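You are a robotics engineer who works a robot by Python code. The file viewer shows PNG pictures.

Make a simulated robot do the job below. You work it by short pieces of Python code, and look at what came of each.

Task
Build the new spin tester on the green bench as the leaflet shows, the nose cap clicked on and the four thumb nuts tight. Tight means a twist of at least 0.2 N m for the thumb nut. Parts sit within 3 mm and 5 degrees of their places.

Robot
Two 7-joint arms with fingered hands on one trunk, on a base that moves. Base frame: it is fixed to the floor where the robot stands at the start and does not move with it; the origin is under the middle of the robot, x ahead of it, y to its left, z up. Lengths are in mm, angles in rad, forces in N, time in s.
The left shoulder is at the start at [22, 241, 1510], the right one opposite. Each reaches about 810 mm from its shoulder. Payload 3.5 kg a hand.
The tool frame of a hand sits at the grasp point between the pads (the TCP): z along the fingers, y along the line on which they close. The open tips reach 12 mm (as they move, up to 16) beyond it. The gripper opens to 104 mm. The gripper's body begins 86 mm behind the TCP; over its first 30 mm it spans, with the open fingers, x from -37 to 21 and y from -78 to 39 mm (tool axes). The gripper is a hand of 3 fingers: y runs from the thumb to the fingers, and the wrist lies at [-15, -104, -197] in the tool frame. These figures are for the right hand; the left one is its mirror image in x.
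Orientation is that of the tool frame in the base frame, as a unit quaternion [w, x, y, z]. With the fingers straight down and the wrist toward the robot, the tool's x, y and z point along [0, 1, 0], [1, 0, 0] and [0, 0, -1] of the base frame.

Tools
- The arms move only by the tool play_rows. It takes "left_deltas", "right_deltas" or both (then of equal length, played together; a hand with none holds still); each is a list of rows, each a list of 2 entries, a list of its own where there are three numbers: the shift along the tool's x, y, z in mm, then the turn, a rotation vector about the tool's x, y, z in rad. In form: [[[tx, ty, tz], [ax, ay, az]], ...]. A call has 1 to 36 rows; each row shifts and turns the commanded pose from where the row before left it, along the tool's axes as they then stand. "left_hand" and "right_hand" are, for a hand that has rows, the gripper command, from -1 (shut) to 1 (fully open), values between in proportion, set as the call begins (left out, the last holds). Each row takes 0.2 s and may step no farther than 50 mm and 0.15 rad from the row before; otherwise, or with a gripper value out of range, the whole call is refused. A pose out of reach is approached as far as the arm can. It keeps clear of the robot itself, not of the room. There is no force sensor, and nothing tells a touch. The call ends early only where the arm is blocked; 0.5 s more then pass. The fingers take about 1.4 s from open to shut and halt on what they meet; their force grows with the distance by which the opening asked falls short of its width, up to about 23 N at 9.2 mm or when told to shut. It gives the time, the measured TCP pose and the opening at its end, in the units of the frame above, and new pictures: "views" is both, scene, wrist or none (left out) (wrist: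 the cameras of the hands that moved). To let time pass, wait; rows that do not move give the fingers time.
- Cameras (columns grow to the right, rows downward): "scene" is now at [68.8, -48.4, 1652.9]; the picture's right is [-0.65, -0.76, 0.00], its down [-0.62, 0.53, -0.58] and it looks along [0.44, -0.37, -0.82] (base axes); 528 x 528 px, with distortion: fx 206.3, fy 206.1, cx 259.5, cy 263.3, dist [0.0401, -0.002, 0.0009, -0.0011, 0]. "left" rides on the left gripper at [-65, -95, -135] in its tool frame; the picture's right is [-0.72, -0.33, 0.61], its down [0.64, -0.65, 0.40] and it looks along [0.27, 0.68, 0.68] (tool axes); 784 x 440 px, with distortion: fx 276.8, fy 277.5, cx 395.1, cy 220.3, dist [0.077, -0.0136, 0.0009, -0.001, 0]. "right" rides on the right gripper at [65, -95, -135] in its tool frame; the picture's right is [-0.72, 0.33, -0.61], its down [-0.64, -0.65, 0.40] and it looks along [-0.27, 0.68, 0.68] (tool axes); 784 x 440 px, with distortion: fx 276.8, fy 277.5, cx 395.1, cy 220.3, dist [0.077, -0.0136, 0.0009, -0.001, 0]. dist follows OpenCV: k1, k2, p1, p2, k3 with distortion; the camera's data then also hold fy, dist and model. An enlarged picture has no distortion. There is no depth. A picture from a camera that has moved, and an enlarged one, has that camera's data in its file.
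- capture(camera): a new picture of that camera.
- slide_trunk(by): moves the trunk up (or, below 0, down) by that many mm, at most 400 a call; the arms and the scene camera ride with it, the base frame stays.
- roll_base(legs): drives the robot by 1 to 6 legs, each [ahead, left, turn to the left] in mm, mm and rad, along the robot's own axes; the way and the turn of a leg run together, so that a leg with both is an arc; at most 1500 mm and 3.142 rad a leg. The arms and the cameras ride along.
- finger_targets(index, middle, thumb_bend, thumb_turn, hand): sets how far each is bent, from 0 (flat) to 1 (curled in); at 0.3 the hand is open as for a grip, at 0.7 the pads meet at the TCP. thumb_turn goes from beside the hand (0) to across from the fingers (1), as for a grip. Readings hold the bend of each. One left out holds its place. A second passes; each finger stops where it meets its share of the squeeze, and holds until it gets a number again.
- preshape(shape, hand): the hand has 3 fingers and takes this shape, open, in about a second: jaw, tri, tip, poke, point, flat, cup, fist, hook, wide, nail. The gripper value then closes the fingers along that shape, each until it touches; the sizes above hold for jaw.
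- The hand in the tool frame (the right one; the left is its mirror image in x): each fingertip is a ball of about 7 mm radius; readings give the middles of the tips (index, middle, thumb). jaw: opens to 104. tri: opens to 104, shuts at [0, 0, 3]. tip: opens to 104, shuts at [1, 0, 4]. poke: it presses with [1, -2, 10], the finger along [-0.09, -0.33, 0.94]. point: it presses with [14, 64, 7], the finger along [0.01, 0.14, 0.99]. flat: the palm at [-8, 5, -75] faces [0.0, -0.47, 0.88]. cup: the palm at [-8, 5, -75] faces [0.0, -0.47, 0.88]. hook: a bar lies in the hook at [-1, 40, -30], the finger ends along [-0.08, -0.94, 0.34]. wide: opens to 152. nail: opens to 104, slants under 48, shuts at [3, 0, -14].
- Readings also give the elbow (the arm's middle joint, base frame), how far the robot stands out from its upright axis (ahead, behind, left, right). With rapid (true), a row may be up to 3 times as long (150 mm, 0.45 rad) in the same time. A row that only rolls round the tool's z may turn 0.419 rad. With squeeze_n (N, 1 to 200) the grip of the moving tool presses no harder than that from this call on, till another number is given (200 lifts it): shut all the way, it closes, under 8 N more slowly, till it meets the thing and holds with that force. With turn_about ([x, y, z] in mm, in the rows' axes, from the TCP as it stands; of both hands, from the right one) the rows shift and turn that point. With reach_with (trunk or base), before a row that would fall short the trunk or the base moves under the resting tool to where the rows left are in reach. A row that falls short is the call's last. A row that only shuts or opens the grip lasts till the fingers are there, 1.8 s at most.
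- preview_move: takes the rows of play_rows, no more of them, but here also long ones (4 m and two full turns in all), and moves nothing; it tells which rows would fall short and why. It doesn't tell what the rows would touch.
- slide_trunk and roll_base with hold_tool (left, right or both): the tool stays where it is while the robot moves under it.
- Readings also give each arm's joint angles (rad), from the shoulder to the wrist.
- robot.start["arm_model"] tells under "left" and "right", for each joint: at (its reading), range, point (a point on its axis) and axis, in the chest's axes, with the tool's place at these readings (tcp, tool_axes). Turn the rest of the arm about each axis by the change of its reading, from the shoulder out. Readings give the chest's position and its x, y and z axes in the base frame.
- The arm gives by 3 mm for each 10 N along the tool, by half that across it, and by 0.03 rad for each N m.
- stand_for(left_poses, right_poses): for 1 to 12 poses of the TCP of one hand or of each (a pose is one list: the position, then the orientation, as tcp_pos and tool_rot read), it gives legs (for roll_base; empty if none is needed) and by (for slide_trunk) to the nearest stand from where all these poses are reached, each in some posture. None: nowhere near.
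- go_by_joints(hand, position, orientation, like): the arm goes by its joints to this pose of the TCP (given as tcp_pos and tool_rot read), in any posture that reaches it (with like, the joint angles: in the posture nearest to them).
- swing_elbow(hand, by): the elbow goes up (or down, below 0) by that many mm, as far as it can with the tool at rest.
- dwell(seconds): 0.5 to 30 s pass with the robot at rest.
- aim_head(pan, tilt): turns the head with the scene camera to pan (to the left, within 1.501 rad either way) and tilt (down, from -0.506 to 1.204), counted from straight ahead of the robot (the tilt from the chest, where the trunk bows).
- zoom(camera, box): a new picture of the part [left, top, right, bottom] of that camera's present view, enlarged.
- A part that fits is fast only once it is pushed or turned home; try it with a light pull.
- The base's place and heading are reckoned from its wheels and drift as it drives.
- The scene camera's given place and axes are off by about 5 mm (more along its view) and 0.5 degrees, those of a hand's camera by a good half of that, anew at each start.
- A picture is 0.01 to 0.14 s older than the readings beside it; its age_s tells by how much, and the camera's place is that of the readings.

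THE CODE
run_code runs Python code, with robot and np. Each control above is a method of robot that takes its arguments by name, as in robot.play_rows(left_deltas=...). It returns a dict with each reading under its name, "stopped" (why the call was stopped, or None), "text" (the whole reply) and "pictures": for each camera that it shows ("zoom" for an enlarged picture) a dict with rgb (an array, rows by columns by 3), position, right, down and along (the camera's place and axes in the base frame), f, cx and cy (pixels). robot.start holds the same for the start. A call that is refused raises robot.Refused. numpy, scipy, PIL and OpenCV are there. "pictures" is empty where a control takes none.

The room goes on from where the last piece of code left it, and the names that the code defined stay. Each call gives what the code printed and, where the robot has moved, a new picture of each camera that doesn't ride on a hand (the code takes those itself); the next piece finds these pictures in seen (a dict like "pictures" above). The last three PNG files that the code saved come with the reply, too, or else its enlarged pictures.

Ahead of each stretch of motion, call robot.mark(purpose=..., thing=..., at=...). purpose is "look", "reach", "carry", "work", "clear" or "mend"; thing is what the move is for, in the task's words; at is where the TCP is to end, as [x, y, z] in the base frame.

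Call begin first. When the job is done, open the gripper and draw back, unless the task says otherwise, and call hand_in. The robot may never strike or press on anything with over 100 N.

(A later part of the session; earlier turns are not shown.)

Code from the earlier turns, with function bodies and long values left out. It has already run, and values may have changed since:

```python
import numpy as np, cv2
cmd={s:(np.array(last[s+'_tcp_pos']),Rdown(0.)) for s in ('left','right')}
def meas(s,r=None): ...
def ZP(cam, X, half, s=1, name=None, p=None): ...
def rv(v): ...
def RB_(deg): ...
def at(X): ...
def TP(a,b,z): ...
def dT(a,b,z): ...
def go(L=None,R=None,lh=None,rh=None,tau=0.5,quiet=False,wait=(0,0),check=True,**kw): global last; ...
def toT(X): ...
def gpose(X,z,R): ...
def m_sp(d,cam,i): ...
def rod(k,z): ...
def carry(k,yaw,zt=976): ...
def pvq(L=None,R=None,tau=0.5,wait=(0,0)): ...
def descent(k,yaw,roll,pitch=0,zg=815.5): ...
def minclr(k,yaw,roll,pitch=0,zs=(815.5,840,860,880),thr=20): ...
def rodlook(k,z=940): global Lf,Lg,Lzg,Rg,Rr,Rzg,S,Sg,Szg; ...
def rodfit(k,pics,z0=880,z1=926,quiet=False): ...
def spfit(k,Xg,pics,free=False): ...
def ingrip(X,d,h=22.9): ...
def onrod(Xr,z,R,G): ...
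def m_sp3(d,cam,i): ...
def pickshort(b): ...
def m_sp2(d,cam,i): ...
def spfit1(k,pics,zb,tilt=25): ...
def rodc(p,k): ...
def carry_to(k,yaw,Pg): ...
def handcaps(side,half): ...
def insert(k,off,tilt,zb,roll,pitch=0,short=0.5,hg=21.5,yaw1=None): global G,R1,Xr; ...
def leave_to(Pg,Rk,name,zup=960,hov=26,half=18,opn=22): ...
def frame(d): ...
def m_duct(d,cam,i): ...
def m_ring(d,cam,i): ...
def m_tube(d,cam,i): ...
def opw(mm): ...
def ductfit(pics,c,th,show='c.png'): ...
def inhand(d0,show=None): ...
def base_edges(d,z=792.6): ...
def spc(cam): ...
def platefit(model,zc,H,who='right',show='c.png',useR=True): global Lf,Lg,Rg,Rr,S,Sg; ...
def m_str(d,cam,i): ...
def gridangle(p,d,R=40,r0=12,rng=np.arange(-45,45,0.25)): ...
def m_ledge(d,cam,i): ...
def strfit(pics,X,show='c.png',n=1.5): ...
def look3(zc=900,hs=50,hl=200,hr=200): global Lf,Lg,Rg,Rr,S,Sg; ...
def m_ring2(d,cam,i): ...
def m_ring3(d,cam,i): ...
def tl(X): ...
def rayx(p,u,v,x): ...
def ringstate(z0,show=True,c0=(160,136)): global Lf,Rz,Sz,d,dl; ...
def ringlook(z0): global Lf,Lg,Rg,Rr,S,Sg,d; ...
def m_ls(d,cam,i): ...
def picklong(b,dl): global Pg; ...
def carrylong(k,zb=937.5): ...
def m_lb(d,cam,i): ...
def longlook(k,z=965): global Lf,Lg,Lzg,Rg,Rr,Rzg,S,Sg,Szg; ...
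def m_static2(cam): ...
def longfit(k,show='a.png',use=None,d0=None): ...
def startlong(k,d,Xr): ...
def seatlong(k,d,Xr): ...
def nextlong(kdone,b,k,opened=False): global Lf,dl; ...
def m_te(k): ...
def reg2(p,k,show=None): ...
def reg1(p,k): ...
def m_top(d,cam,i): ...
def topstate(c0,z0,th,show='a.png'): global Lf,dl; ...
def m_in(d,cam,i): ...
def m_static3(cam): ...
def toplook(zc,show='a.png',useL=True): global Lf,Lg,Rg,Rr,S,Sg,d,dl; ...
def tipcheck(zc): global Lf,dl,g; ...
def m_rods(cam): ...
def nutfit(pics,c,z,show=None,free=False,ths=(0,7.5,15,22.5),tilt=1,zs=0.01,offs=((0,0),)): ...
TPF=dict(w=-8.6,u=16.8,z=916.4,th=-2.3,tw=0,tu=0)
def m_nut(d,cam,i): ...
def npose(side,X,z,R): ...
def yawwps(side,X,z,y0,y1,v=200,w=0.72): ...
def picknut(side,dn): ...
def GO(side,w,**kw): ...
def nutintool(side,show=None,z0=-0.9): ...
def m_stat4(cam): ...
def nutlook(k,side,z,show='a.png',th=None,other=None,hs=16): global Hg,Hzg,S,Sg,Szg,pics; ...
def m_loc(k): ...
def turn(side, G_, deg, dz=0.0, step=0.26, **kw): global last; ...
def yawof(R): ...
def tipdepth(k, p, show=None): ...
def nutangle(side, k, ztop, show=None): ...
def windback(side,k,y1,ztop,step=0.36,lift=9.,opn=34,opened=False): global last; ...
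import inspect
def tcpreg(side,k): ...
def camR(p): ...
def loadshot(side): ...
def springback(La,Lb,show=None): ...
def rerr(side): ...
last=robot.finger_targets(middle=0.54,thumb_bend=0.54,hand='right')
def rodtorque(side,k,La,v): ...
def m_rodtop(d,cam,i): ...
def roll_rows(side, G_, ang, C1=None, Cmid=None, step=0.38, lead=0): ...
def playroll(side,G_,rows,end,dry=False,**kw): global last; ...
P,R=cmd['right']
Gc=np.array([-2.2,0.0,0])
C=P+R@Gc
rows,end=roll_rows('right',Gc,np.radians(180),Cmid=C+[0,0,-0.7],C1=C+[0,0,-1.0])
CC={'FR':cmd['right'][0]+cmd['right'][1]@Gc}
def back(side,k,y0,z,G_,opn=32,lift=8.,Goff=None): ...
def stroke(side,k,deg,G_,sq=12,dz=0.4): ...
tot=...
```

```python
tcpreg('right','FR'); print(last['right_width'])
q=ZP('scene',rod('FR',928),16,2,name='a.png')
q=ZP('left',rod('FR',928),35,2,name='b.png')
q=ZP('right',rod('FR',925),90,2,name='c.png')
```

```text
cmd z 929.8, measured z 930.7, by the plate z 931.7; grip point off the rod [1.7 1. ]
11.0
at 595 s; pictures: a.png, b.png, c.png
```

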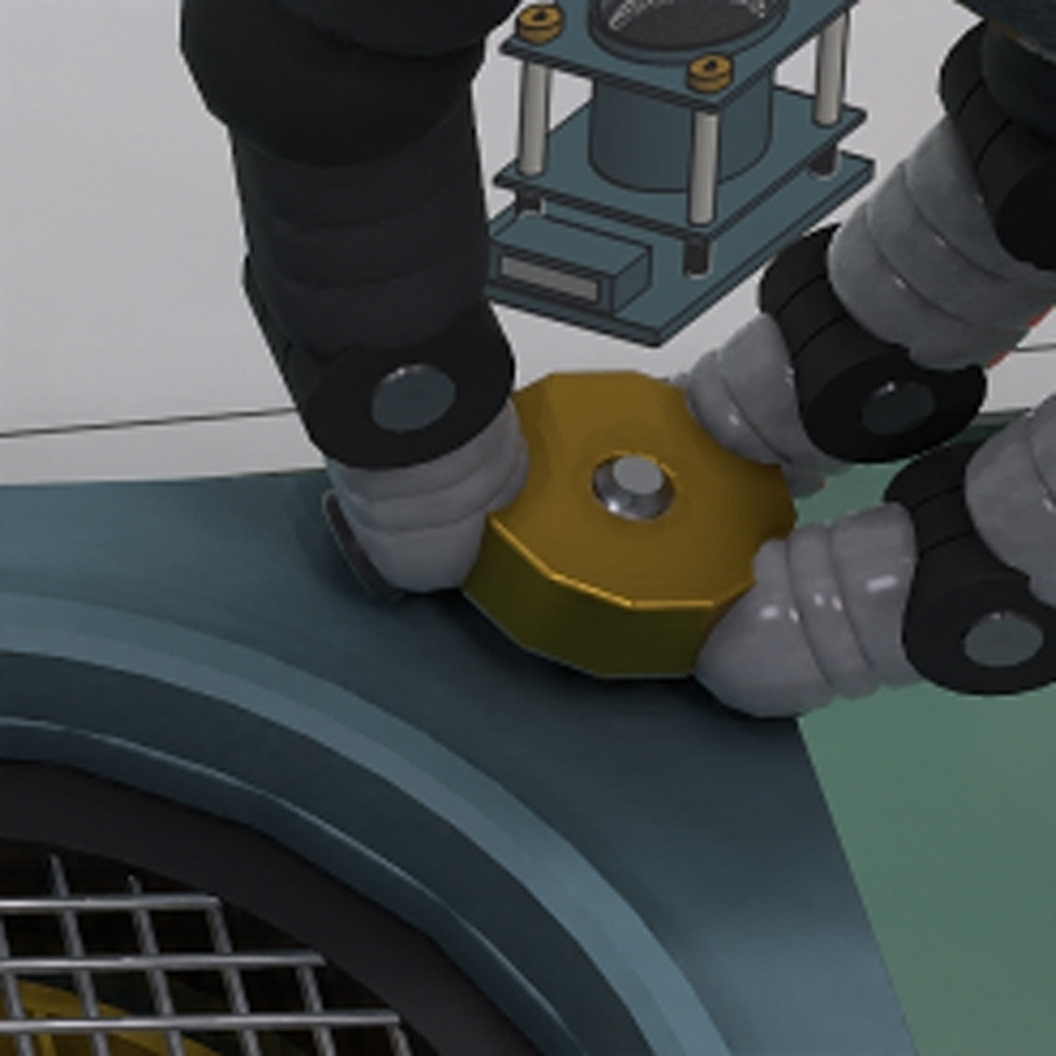

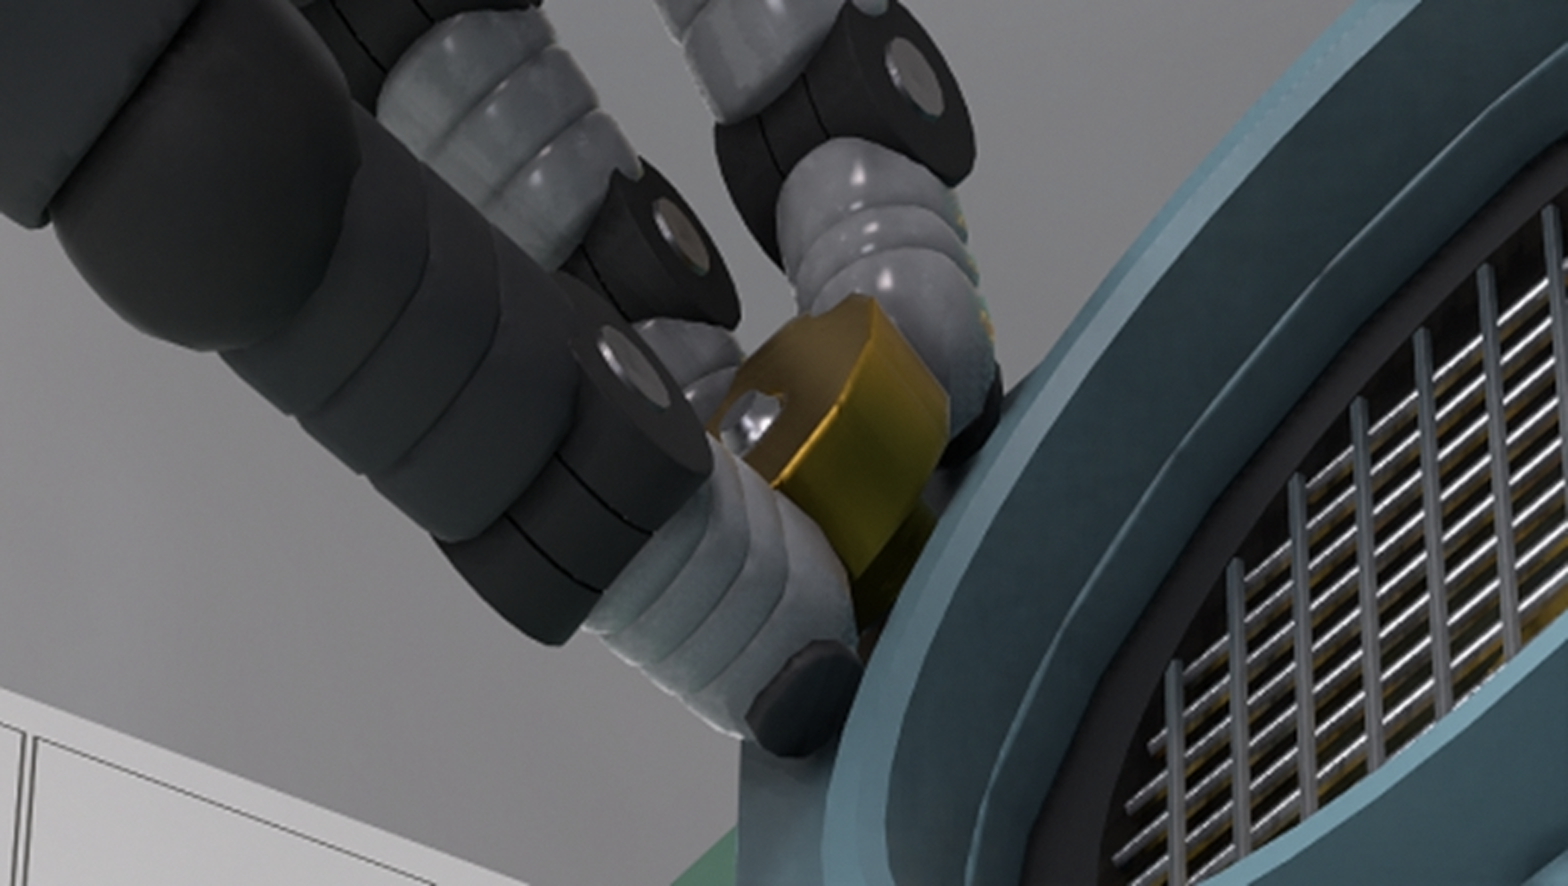

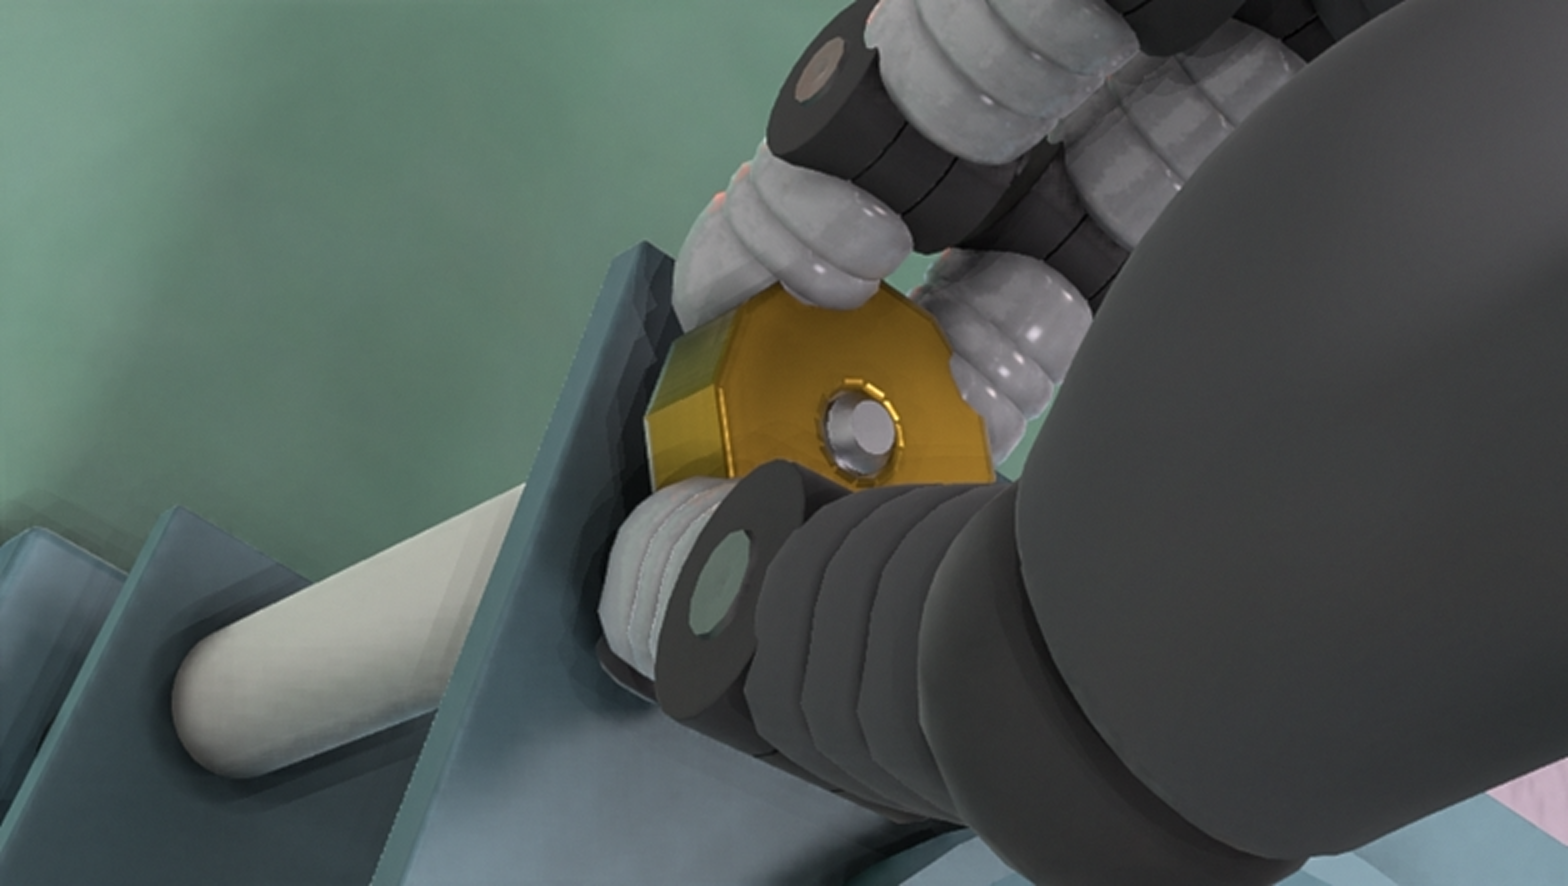

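```python
tot=1070
for i in range(2):
    top=934.3-tot/360
    back('right','FR',92,max(929.4,top-1.5),Gc)
    a0=nutangle('right','FR',top)
    stroke('right','FR',190,Gc,dz=0.2); tot+=184
    a1=nutangle('right','FR',934.3-tot/360,show='a.png'); print('total',tot)
q=ZP('left',rod('FR',925),35,2,name='b.png')
```

```text
yaw 92 err tool [ 0.2  1.6 -0.2] rot [ 2.  -0.2  3.2] tips [[6.3, 23.1, 3.5], [-11.3, 23.1, 4.1], [0.0, -23.8, 3.4]] [0.58, 0.58, 0.57, 1.0] t 599.5
nut angle 12.1 (score 0.51), to hand 9.9, tip depth -1.12 (score 0.77), seen offset 0.2 -1.3
yaw -98 err tool [-2.4 -2.6 -0.8] rot [-4.3 -1.1 -5.1] tips [[5.8, 9.9, 3.6], [-11.5, 11.3, 5.8], [0.3, -14.8, 3.3]] [0.68, 0.67, 0.65, 1.0] t 603.5
nut angle 10.4 (score 0.38), to hand 18.7, tip depth -1.15 (score 0.61), seen offset -0.5 0.2
total 1254
yaw 92 err tool [ 0.1  1.1 -1.9] rot [4.2 1.5 1. ] tips [[6.0, 22.9, 3.7], [-11.4, 23.9, 4.2], [0.0, -23.6, 2.7]] [0.58, 0.58, 0.57, 1.0] t 610.0
nut angle 14.6 (score 0.52), to hand 12.5, tip depth -1.55 (score 0.71), seen offset -0.8 -0.6
yaw -98 err tool [-0.1 -0.7 -1.5] rot [-1.5  2.4 -0.7] tips [[6.8, 8.2, 3.6], [-11.0, 11.1, 3.9], [-0.6, -15.4, 2.7]] [0.69, 0.67, 0.65, 1.0] t 613.9
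nut angle 18.6 (score 0.40), to hand 26.6, tip depth -1.57 (score 0.60), seen offset 0.4 -0.3
total 1438
at 614 s; pictures: scene, a.png, b.png
```

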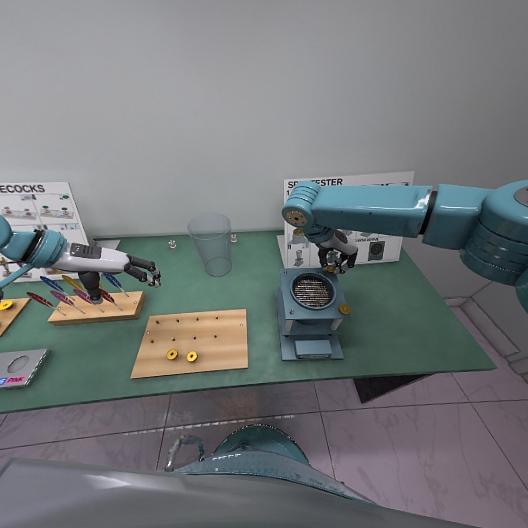

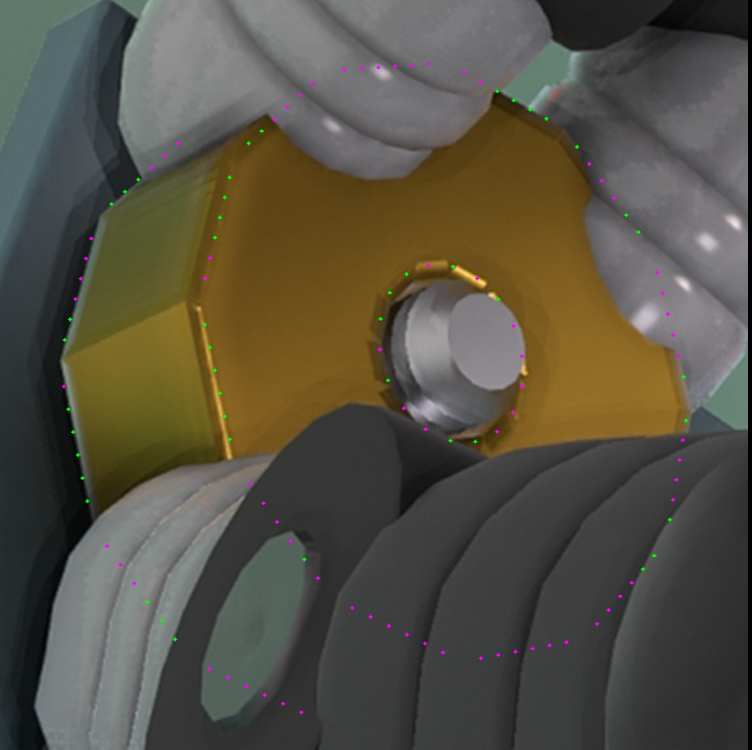

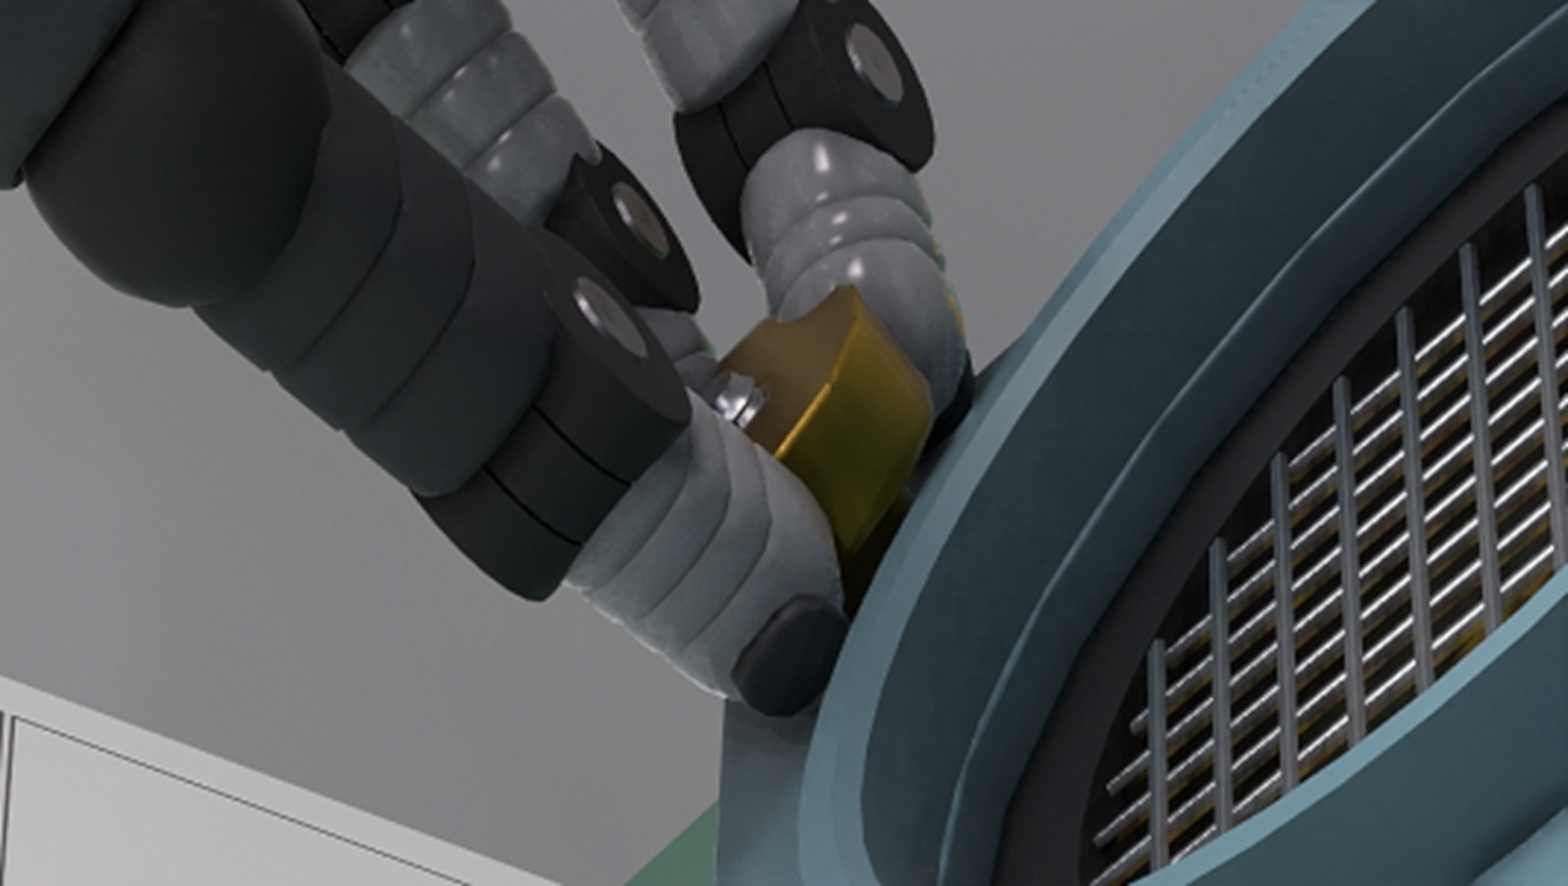

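```python
back('right','FR',92,928.6,Gc)
a0=nutangle('right','FR',930.3,show='b.png'); tcpreg('right','FR')
stroke('right','FR',75,Gc,sq=200,dz=0.0)
a1=nutangle('right','FR',930.2,show='a.png')
```

```text
yaw 92 err tool [ 1.4  2.2 -1.8] rot [11.7 -3.5  3.2] tips [[6.4, 23.8, 3.5], [-10.7, 23.0, 3.9], [0.0, -24.1, 3.7]] [0.57, 0.58, 0.58, 1.0] t 618.5
nut angle 19.2 (score 0.47), to hand 17.0, tip depth -2.04 (score 0.64), seen offset 0.8 -0.4
cmd z 928.6, measured z 930.4, by the plate z 930.9; grip point off the rod [0.6 0.4]
yaw 17 err tool [ 2.5 -1.4 -1.3] rot [ 2.8 -2.8  5.7] tips [[6.7, 7.5, 4.1], [-13.0, 10.3, 4.0], [-1.4, -12.7, 2.4]] [0.69, 0.68, 0.66, 1.0] t 621.0
nut angle 8.4 (score 0.30), to hand 21.1, tip depth 2.61 (score 0.34), seen offset -1.4 -0.7
at 621 s; pictures: scene, b.png, a.png
```

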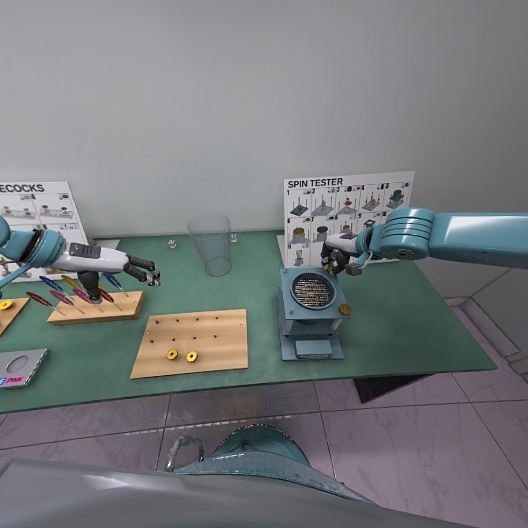

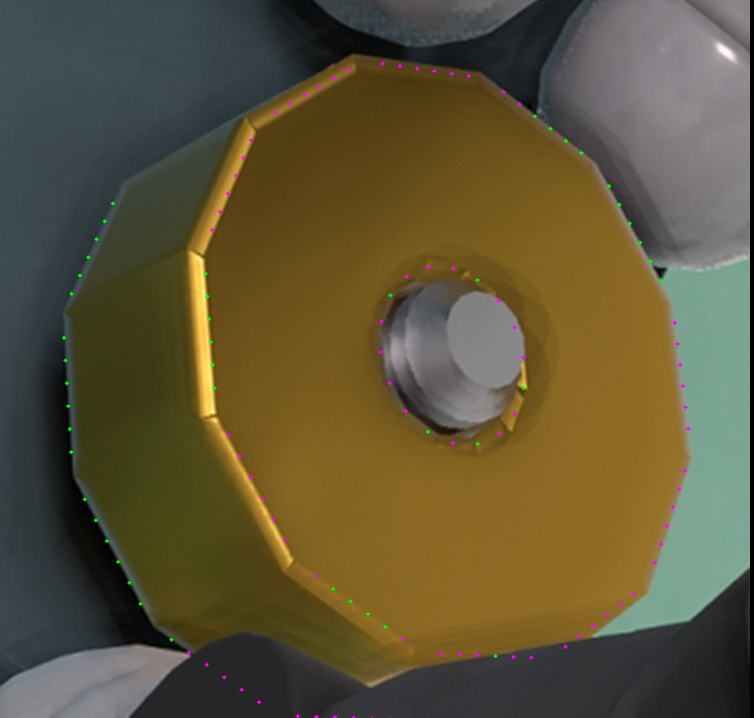

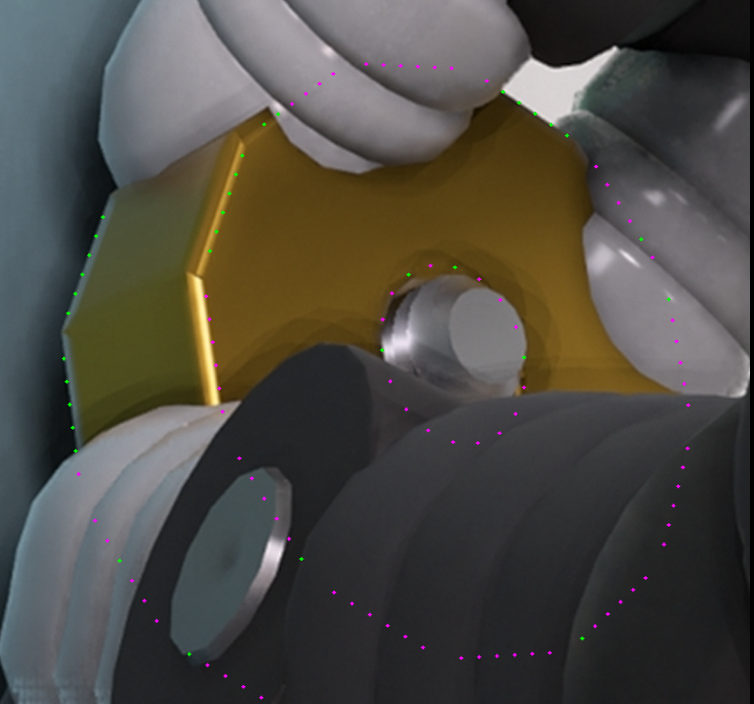

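```python
turn('right',Gc,20); rerr('right')
a1=nutangle('right','FR',930.2,show='a.png')
```

```text
yaw -3 err [-0.3  2.4  1.3] rot [ 1. -4.  4.] tips [[6.7, 7.5, 4.1], [-13.0, 10.3, 4.0], [-1.4, -12.7, 2.4]] t 622.4
err tool [ 2.2 -1.1 -1.3] rot [ 0.7 -4.4  4. ] tips [[6.7, 7.5, 4.1], [-13.0, 10.3, 4.0], [-1.4, -12.7, 2.4]] [0.7, 0.68, 0.66, 1.0] t 622.4
nut angle 21.9 (score 0.30), to hand 24.7, tip depth 0.63 (score 0.29), seen offset -0.9 -0.5
at 622 s; pictures: scene, a.png
```

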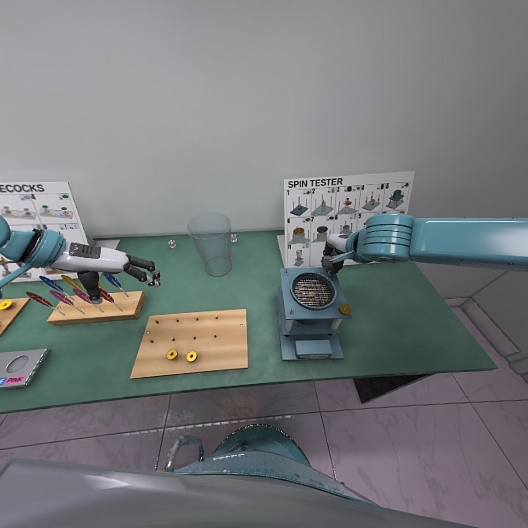

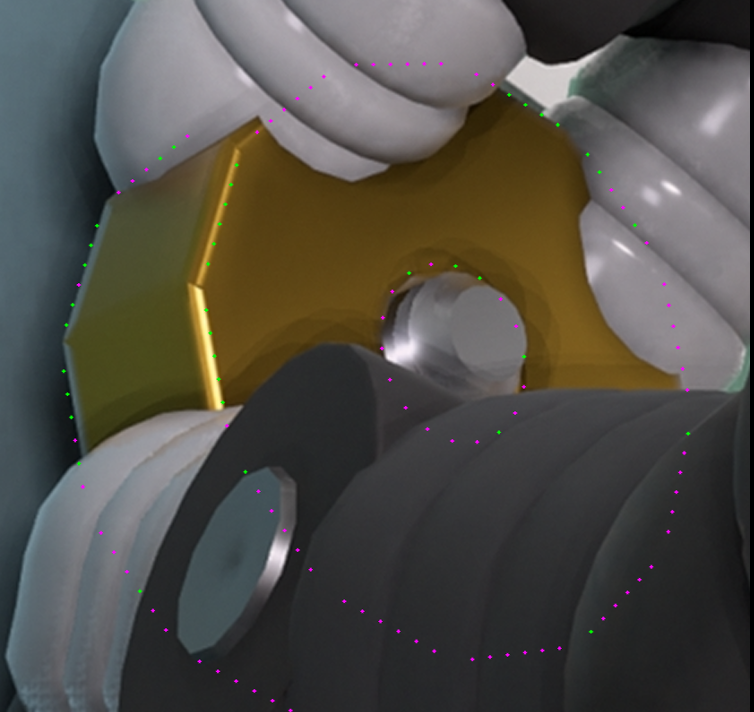

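```python
turn('right',Gc,25); rerr('right')
a1=nutangle('right','FR',930.2,show='a.png')
```

```text
yaw -28 err [-0.3  3.   2.4] rot [ 4. -5.  4.] tips [[9.1, 4.3, 3.3], [-12.7, 10.0, 3.7], [-4.0, -13.9, 3.0]] t 623.4
err tool [ 2.  -2.3 -2.4] rot [ 4.2 -4.7  3.5] tips [[9.1, 4.3, 3.3], [-12.7, 10.0, 3.7], [-4.0, -13.9, 3.0]] [0.71, 0.68, 0.66, 1.0] t 623.4
nut angle 5.5 (score 0.27), to hand 3.3, tip depth -1.44 (score 0.39), seen offset -2.5 0.6
at 625 s; pictures: scene, a.png
```

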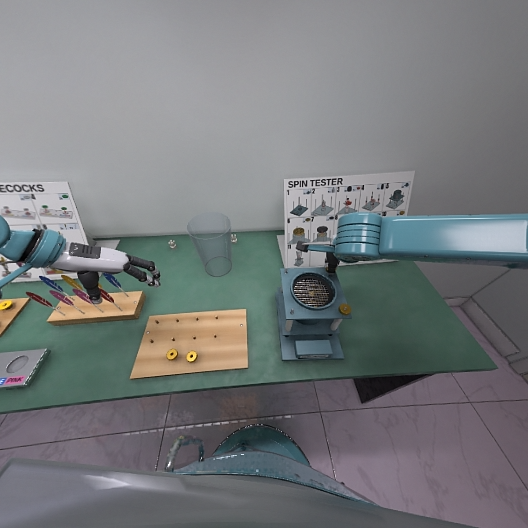

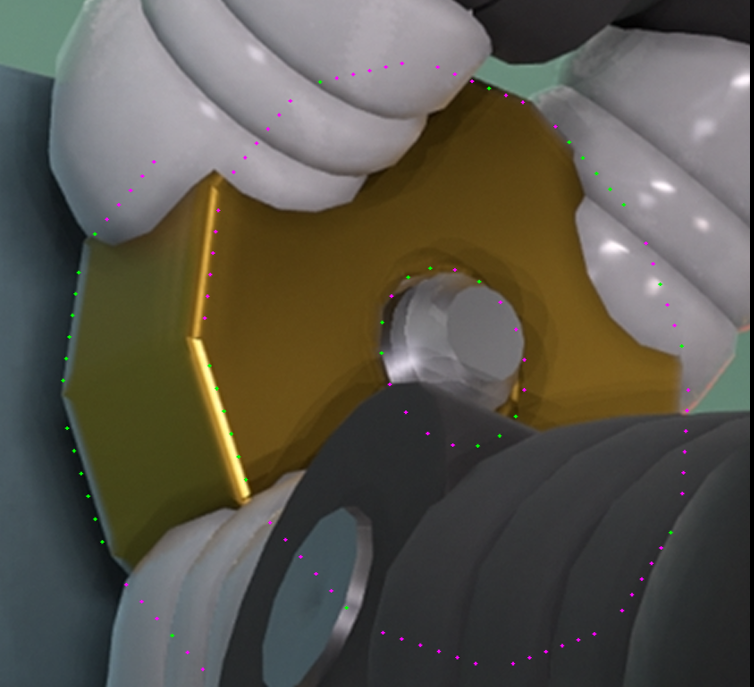

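```python
turn('right',Gc,20); rerr('right')
a1=nutangle('right','FR',930.2,show='a.png'); La=loadshot('right')
```

```text
yaw -48 err [0.2 6.4 3.2] rot [ 4. -7.  4.] tips [[3.4, -11.5, -4.1], [-10.1, 16.1, 5.8], [-11.6, -9.1, 1.0]] t 629.6
err tool [ 3.  -5.6 -3.2] rot [ 3.7 -7.4  3.7] tips [[3.4, -11.5, -4.1], [-10.1, 16.1, 5.8], [-11.6, -9.1, 1.0]] [0.76, 0.62, 0.68, 1.0] t 629.6
nut angle 16.8 (score 0.21), to hand 4.6, tip depth 0.12 (score 0.16), seen offset 0.3 0.6
at 632 s; pictures: scene, a.png
```

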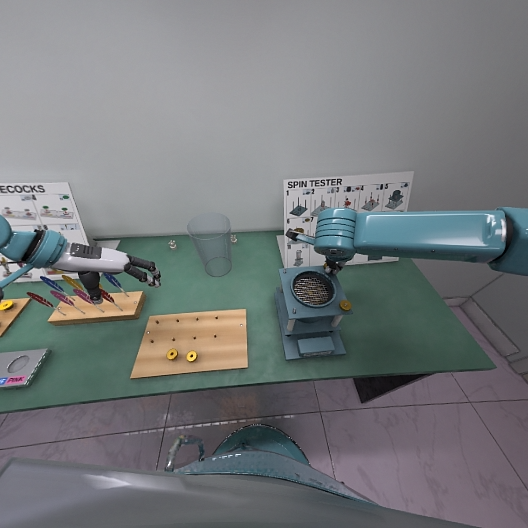

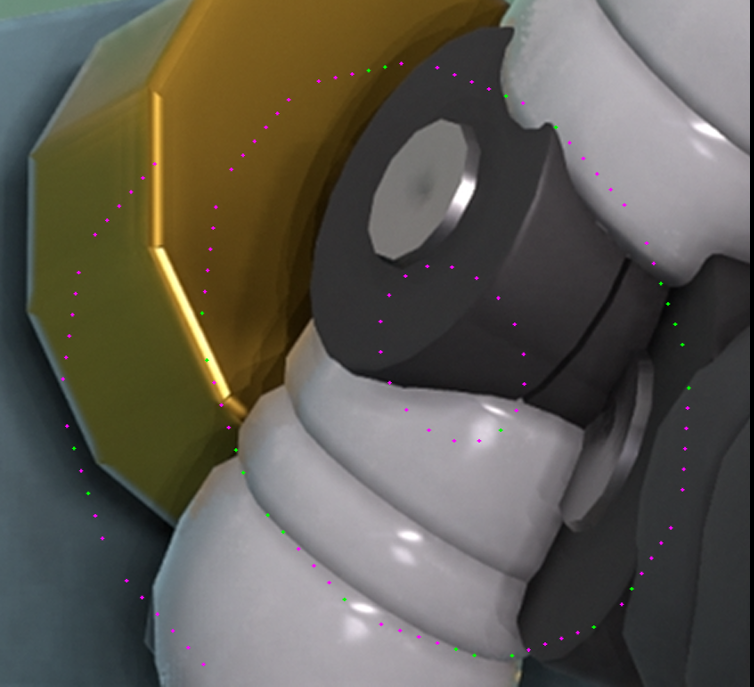

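```python
q=ZP('scene',TP(0,0,880),62,2,name='a.png')
q=ZP('left',rod('FR',925),60,2,name='b.png')
q=ZP('right',rod('FR',925),130,2,name='c.png')
print(last['text'])
```

```text
clock: 629.6
left_tcp_pos: [598.1, -262.8, 966.2]
left_tool_rot: [0.0, 0.999, 0.032, 0.001]
left_width: 97.4
left_shape: wide
left_bend: [0.31, 0.31, 0.33, 0.97]
left_fingertips: [[-6.0, 56.2, 2.7], [10.3, 57.3, 3.8], [0.4, -58.5, 2.7]]
left_joint angles: [1.578, 1.557, -1.627, 2.093, 1.871, -0.881, -0.672]
left_elbow: [436.3, 57.8, 1204.7]
right_tcp_pos: [520.8, -742.9, 931.8]
right_tool_rot: [-0.001, 0.974, 0.225, 0.004]
right_width: 1.1
right_shape: wide
right_bend: [0.76, 0.62, 0.68, 1.0]
right_fingertips: [[3.4, -11.5, -4.1], [-10.1, 16.1, 5.8], [-11.6, -9.1, 1.0]]
right_joint angles: [1.635, 0.449, -1.778, 1.777, 0.89, -1.641, 2.051]
right_elbow: [267.3, -852.4, 1191.0]
right joints allow a turn about the tool's z of: [1.571, -1.396]
trunk travel left (down, up): [-307.0, 447.0]
robot x, y, heading: [106.5, -388.7, -0.457]
stands out: [569.0, 240.0, 606.0, 408.0]
chest position: [146.8, -405.0, 1215.1]
chest axes: [[0.8902, -0.4398, -0.1193], [0.4428, 0.8966, -0.0009], [0.1074, -0.0521, 0.9929]]
head pan, tilt: [0.101, 0.848]
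at 632 s; pictures: a.png, b.png, c.png
```

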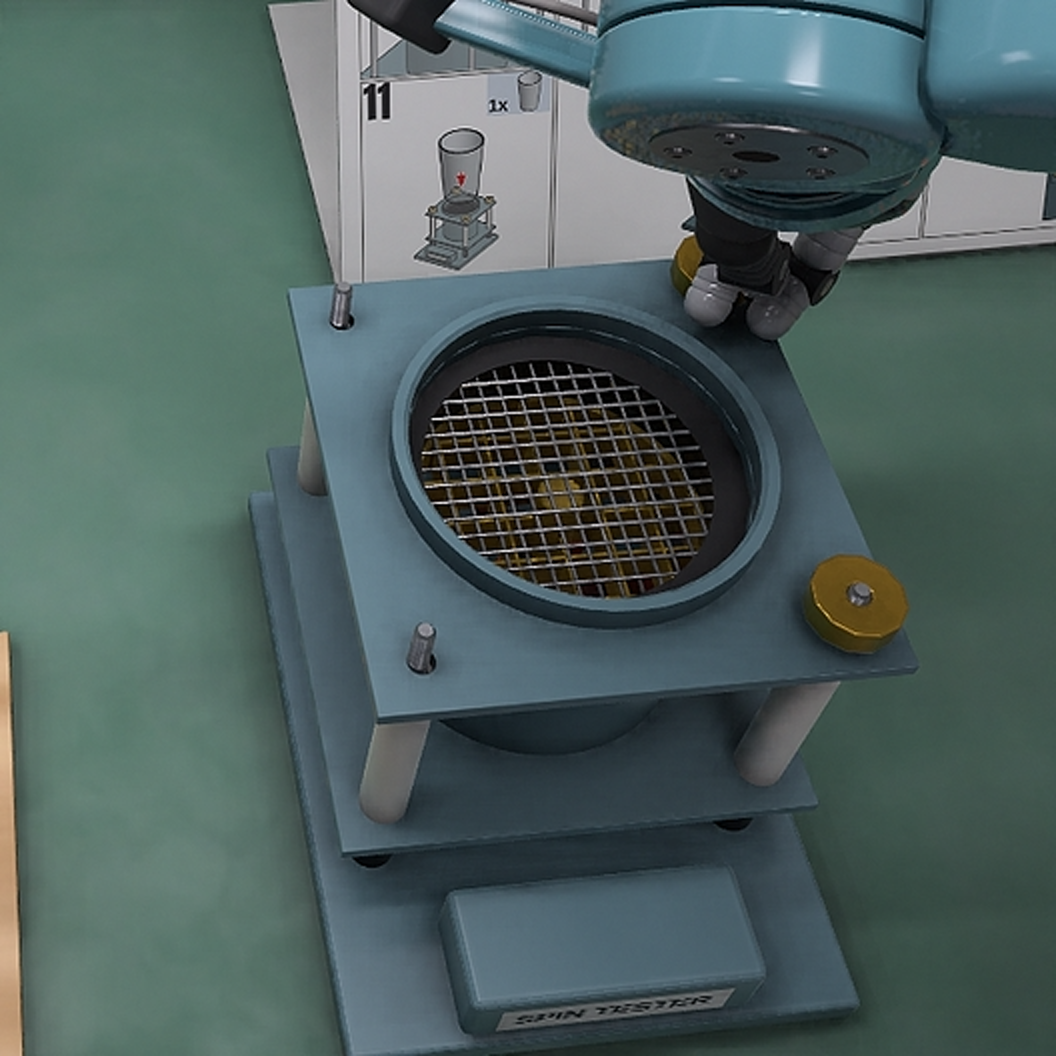

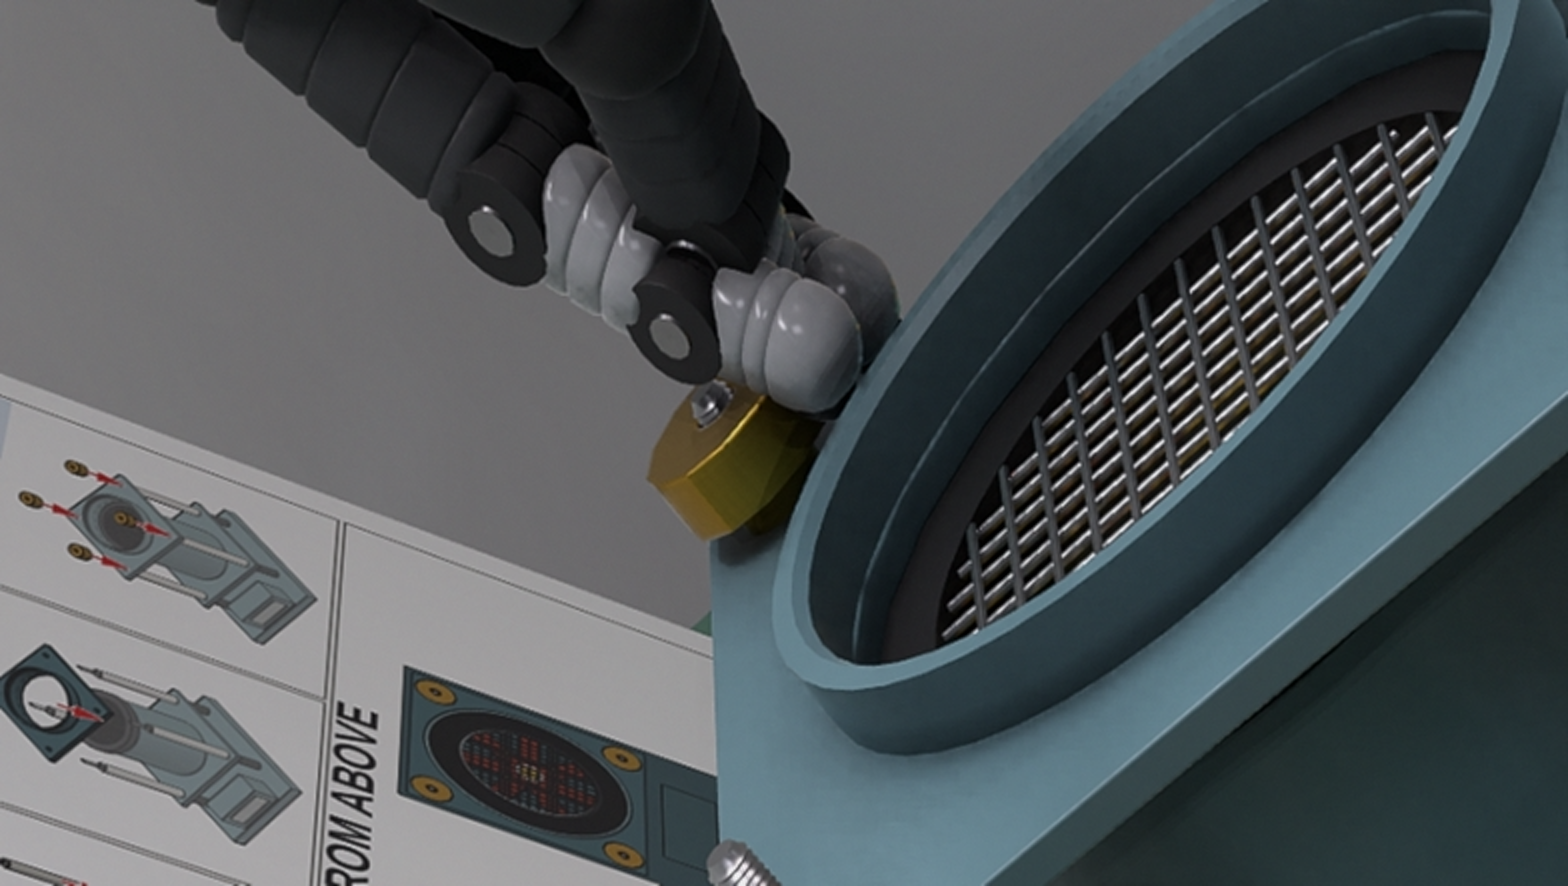

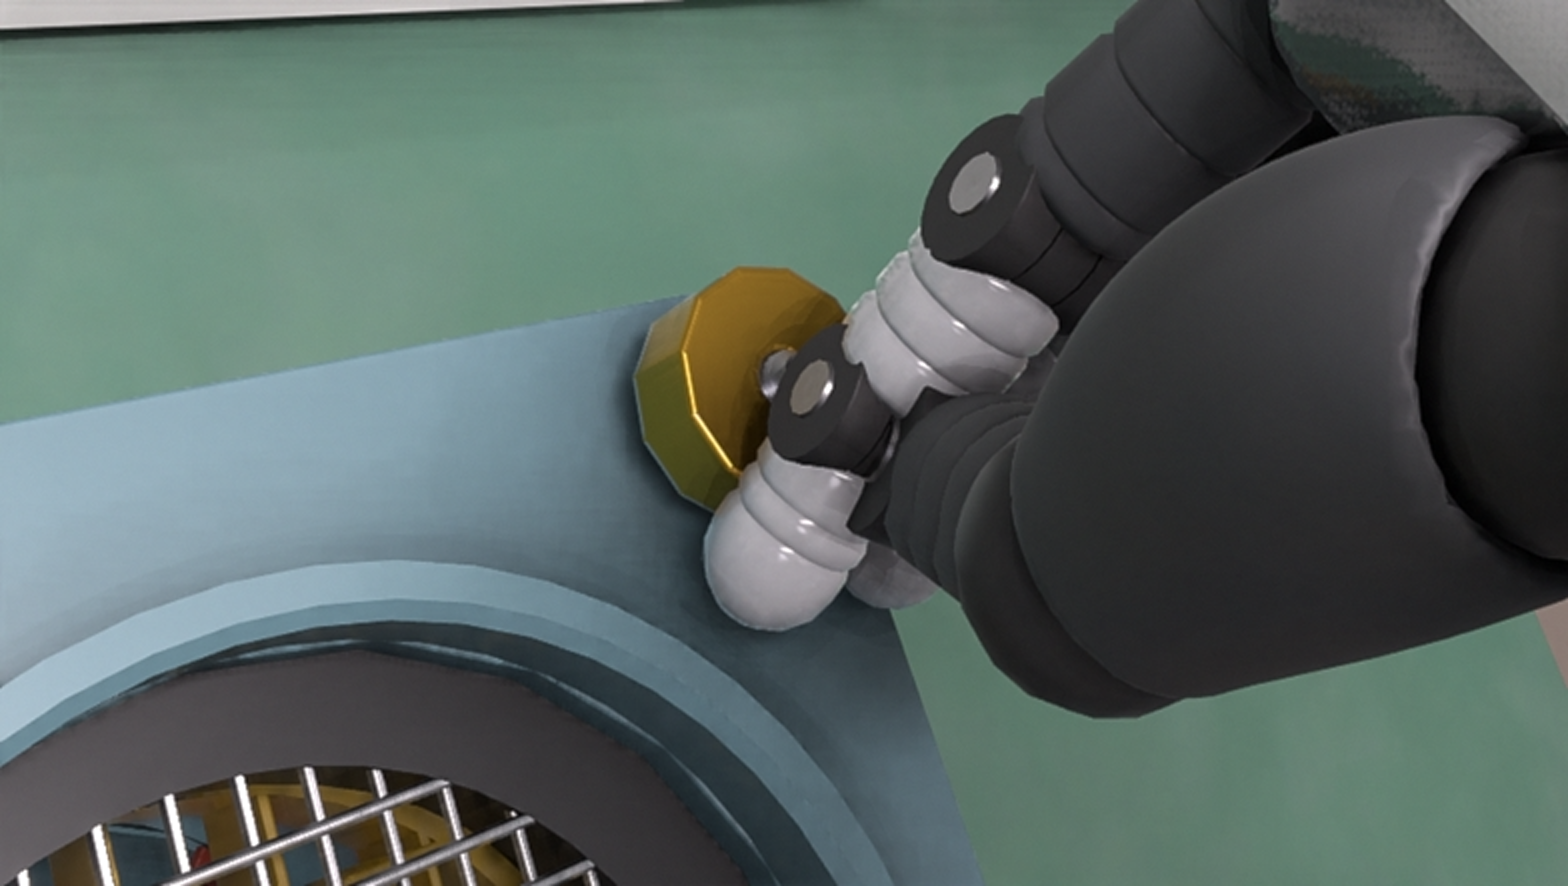

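```python
P,R=cmd['right']; Pm_,Rm_=meas('right'); dl=(Pm_-P)*[0.7,0.7,0]
robot.mark(purpose='mend',thing='thumb nut (far right): lift the slipped fingers off',at=at(P+dl+[0,0,24]))
go(None,[(P+dl+[0,0,4],R,25),(P+dl+[0,0,24],R,60)],tau=0.2,quiet=True,squeeze_n=5); rerr('right')
q=ZP('scene',TP(0,0,880),62,2,name='a.png')
q=ZP('right',rod('FR',925),130,2,name='c.png')
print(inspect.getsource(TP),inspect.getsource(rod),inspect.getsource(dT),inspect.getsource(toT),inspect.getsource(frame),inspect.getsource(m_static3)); print(TPF)
```

```text
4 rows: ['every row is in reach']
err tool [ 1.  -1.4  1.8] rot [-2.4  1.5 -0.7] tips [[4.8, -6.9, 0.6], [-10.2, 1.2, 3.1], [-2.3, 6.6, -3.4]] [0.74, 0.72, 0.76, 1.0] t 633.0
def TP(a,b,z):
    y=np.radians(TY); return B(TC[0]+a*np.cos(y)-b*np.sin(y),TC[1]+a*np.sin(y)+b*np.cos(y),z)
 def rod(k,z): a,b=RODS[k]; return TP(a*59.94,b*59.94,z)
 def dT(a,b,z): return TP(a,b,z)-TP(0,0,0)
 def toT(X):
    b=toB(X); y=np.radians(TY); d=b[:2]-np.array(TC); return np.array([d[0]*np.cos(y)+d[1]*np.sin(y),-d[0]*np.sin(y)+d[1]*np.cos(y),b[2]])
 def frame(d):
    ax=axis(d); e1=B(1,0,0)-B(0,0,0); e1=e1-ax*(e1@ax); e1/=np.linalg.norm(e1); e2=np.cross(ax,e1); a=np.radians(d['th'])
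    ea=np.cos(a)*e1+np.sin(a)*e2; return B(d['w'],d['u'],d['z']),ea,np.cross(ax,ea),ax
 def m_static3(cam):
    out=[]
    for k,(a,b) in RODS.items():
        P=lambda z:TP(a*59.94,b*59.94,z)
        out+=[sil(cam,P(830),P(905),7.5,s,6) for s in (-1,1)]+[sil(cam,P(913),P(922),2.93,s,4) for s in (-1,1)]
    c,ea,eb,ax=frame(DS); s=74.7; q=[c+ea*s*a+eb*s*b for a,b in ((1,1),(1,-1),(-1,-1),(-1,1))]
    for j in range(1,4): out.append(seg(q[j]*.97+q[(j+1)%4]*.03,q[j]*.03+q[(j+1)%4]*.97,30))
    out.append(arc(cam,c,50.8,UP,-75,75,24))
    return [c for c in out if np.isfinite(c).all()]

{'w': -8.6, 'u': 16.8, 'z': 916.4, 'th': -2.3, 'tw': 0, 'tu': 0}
at 633 s; pictures: scene, a.png, c.png
```

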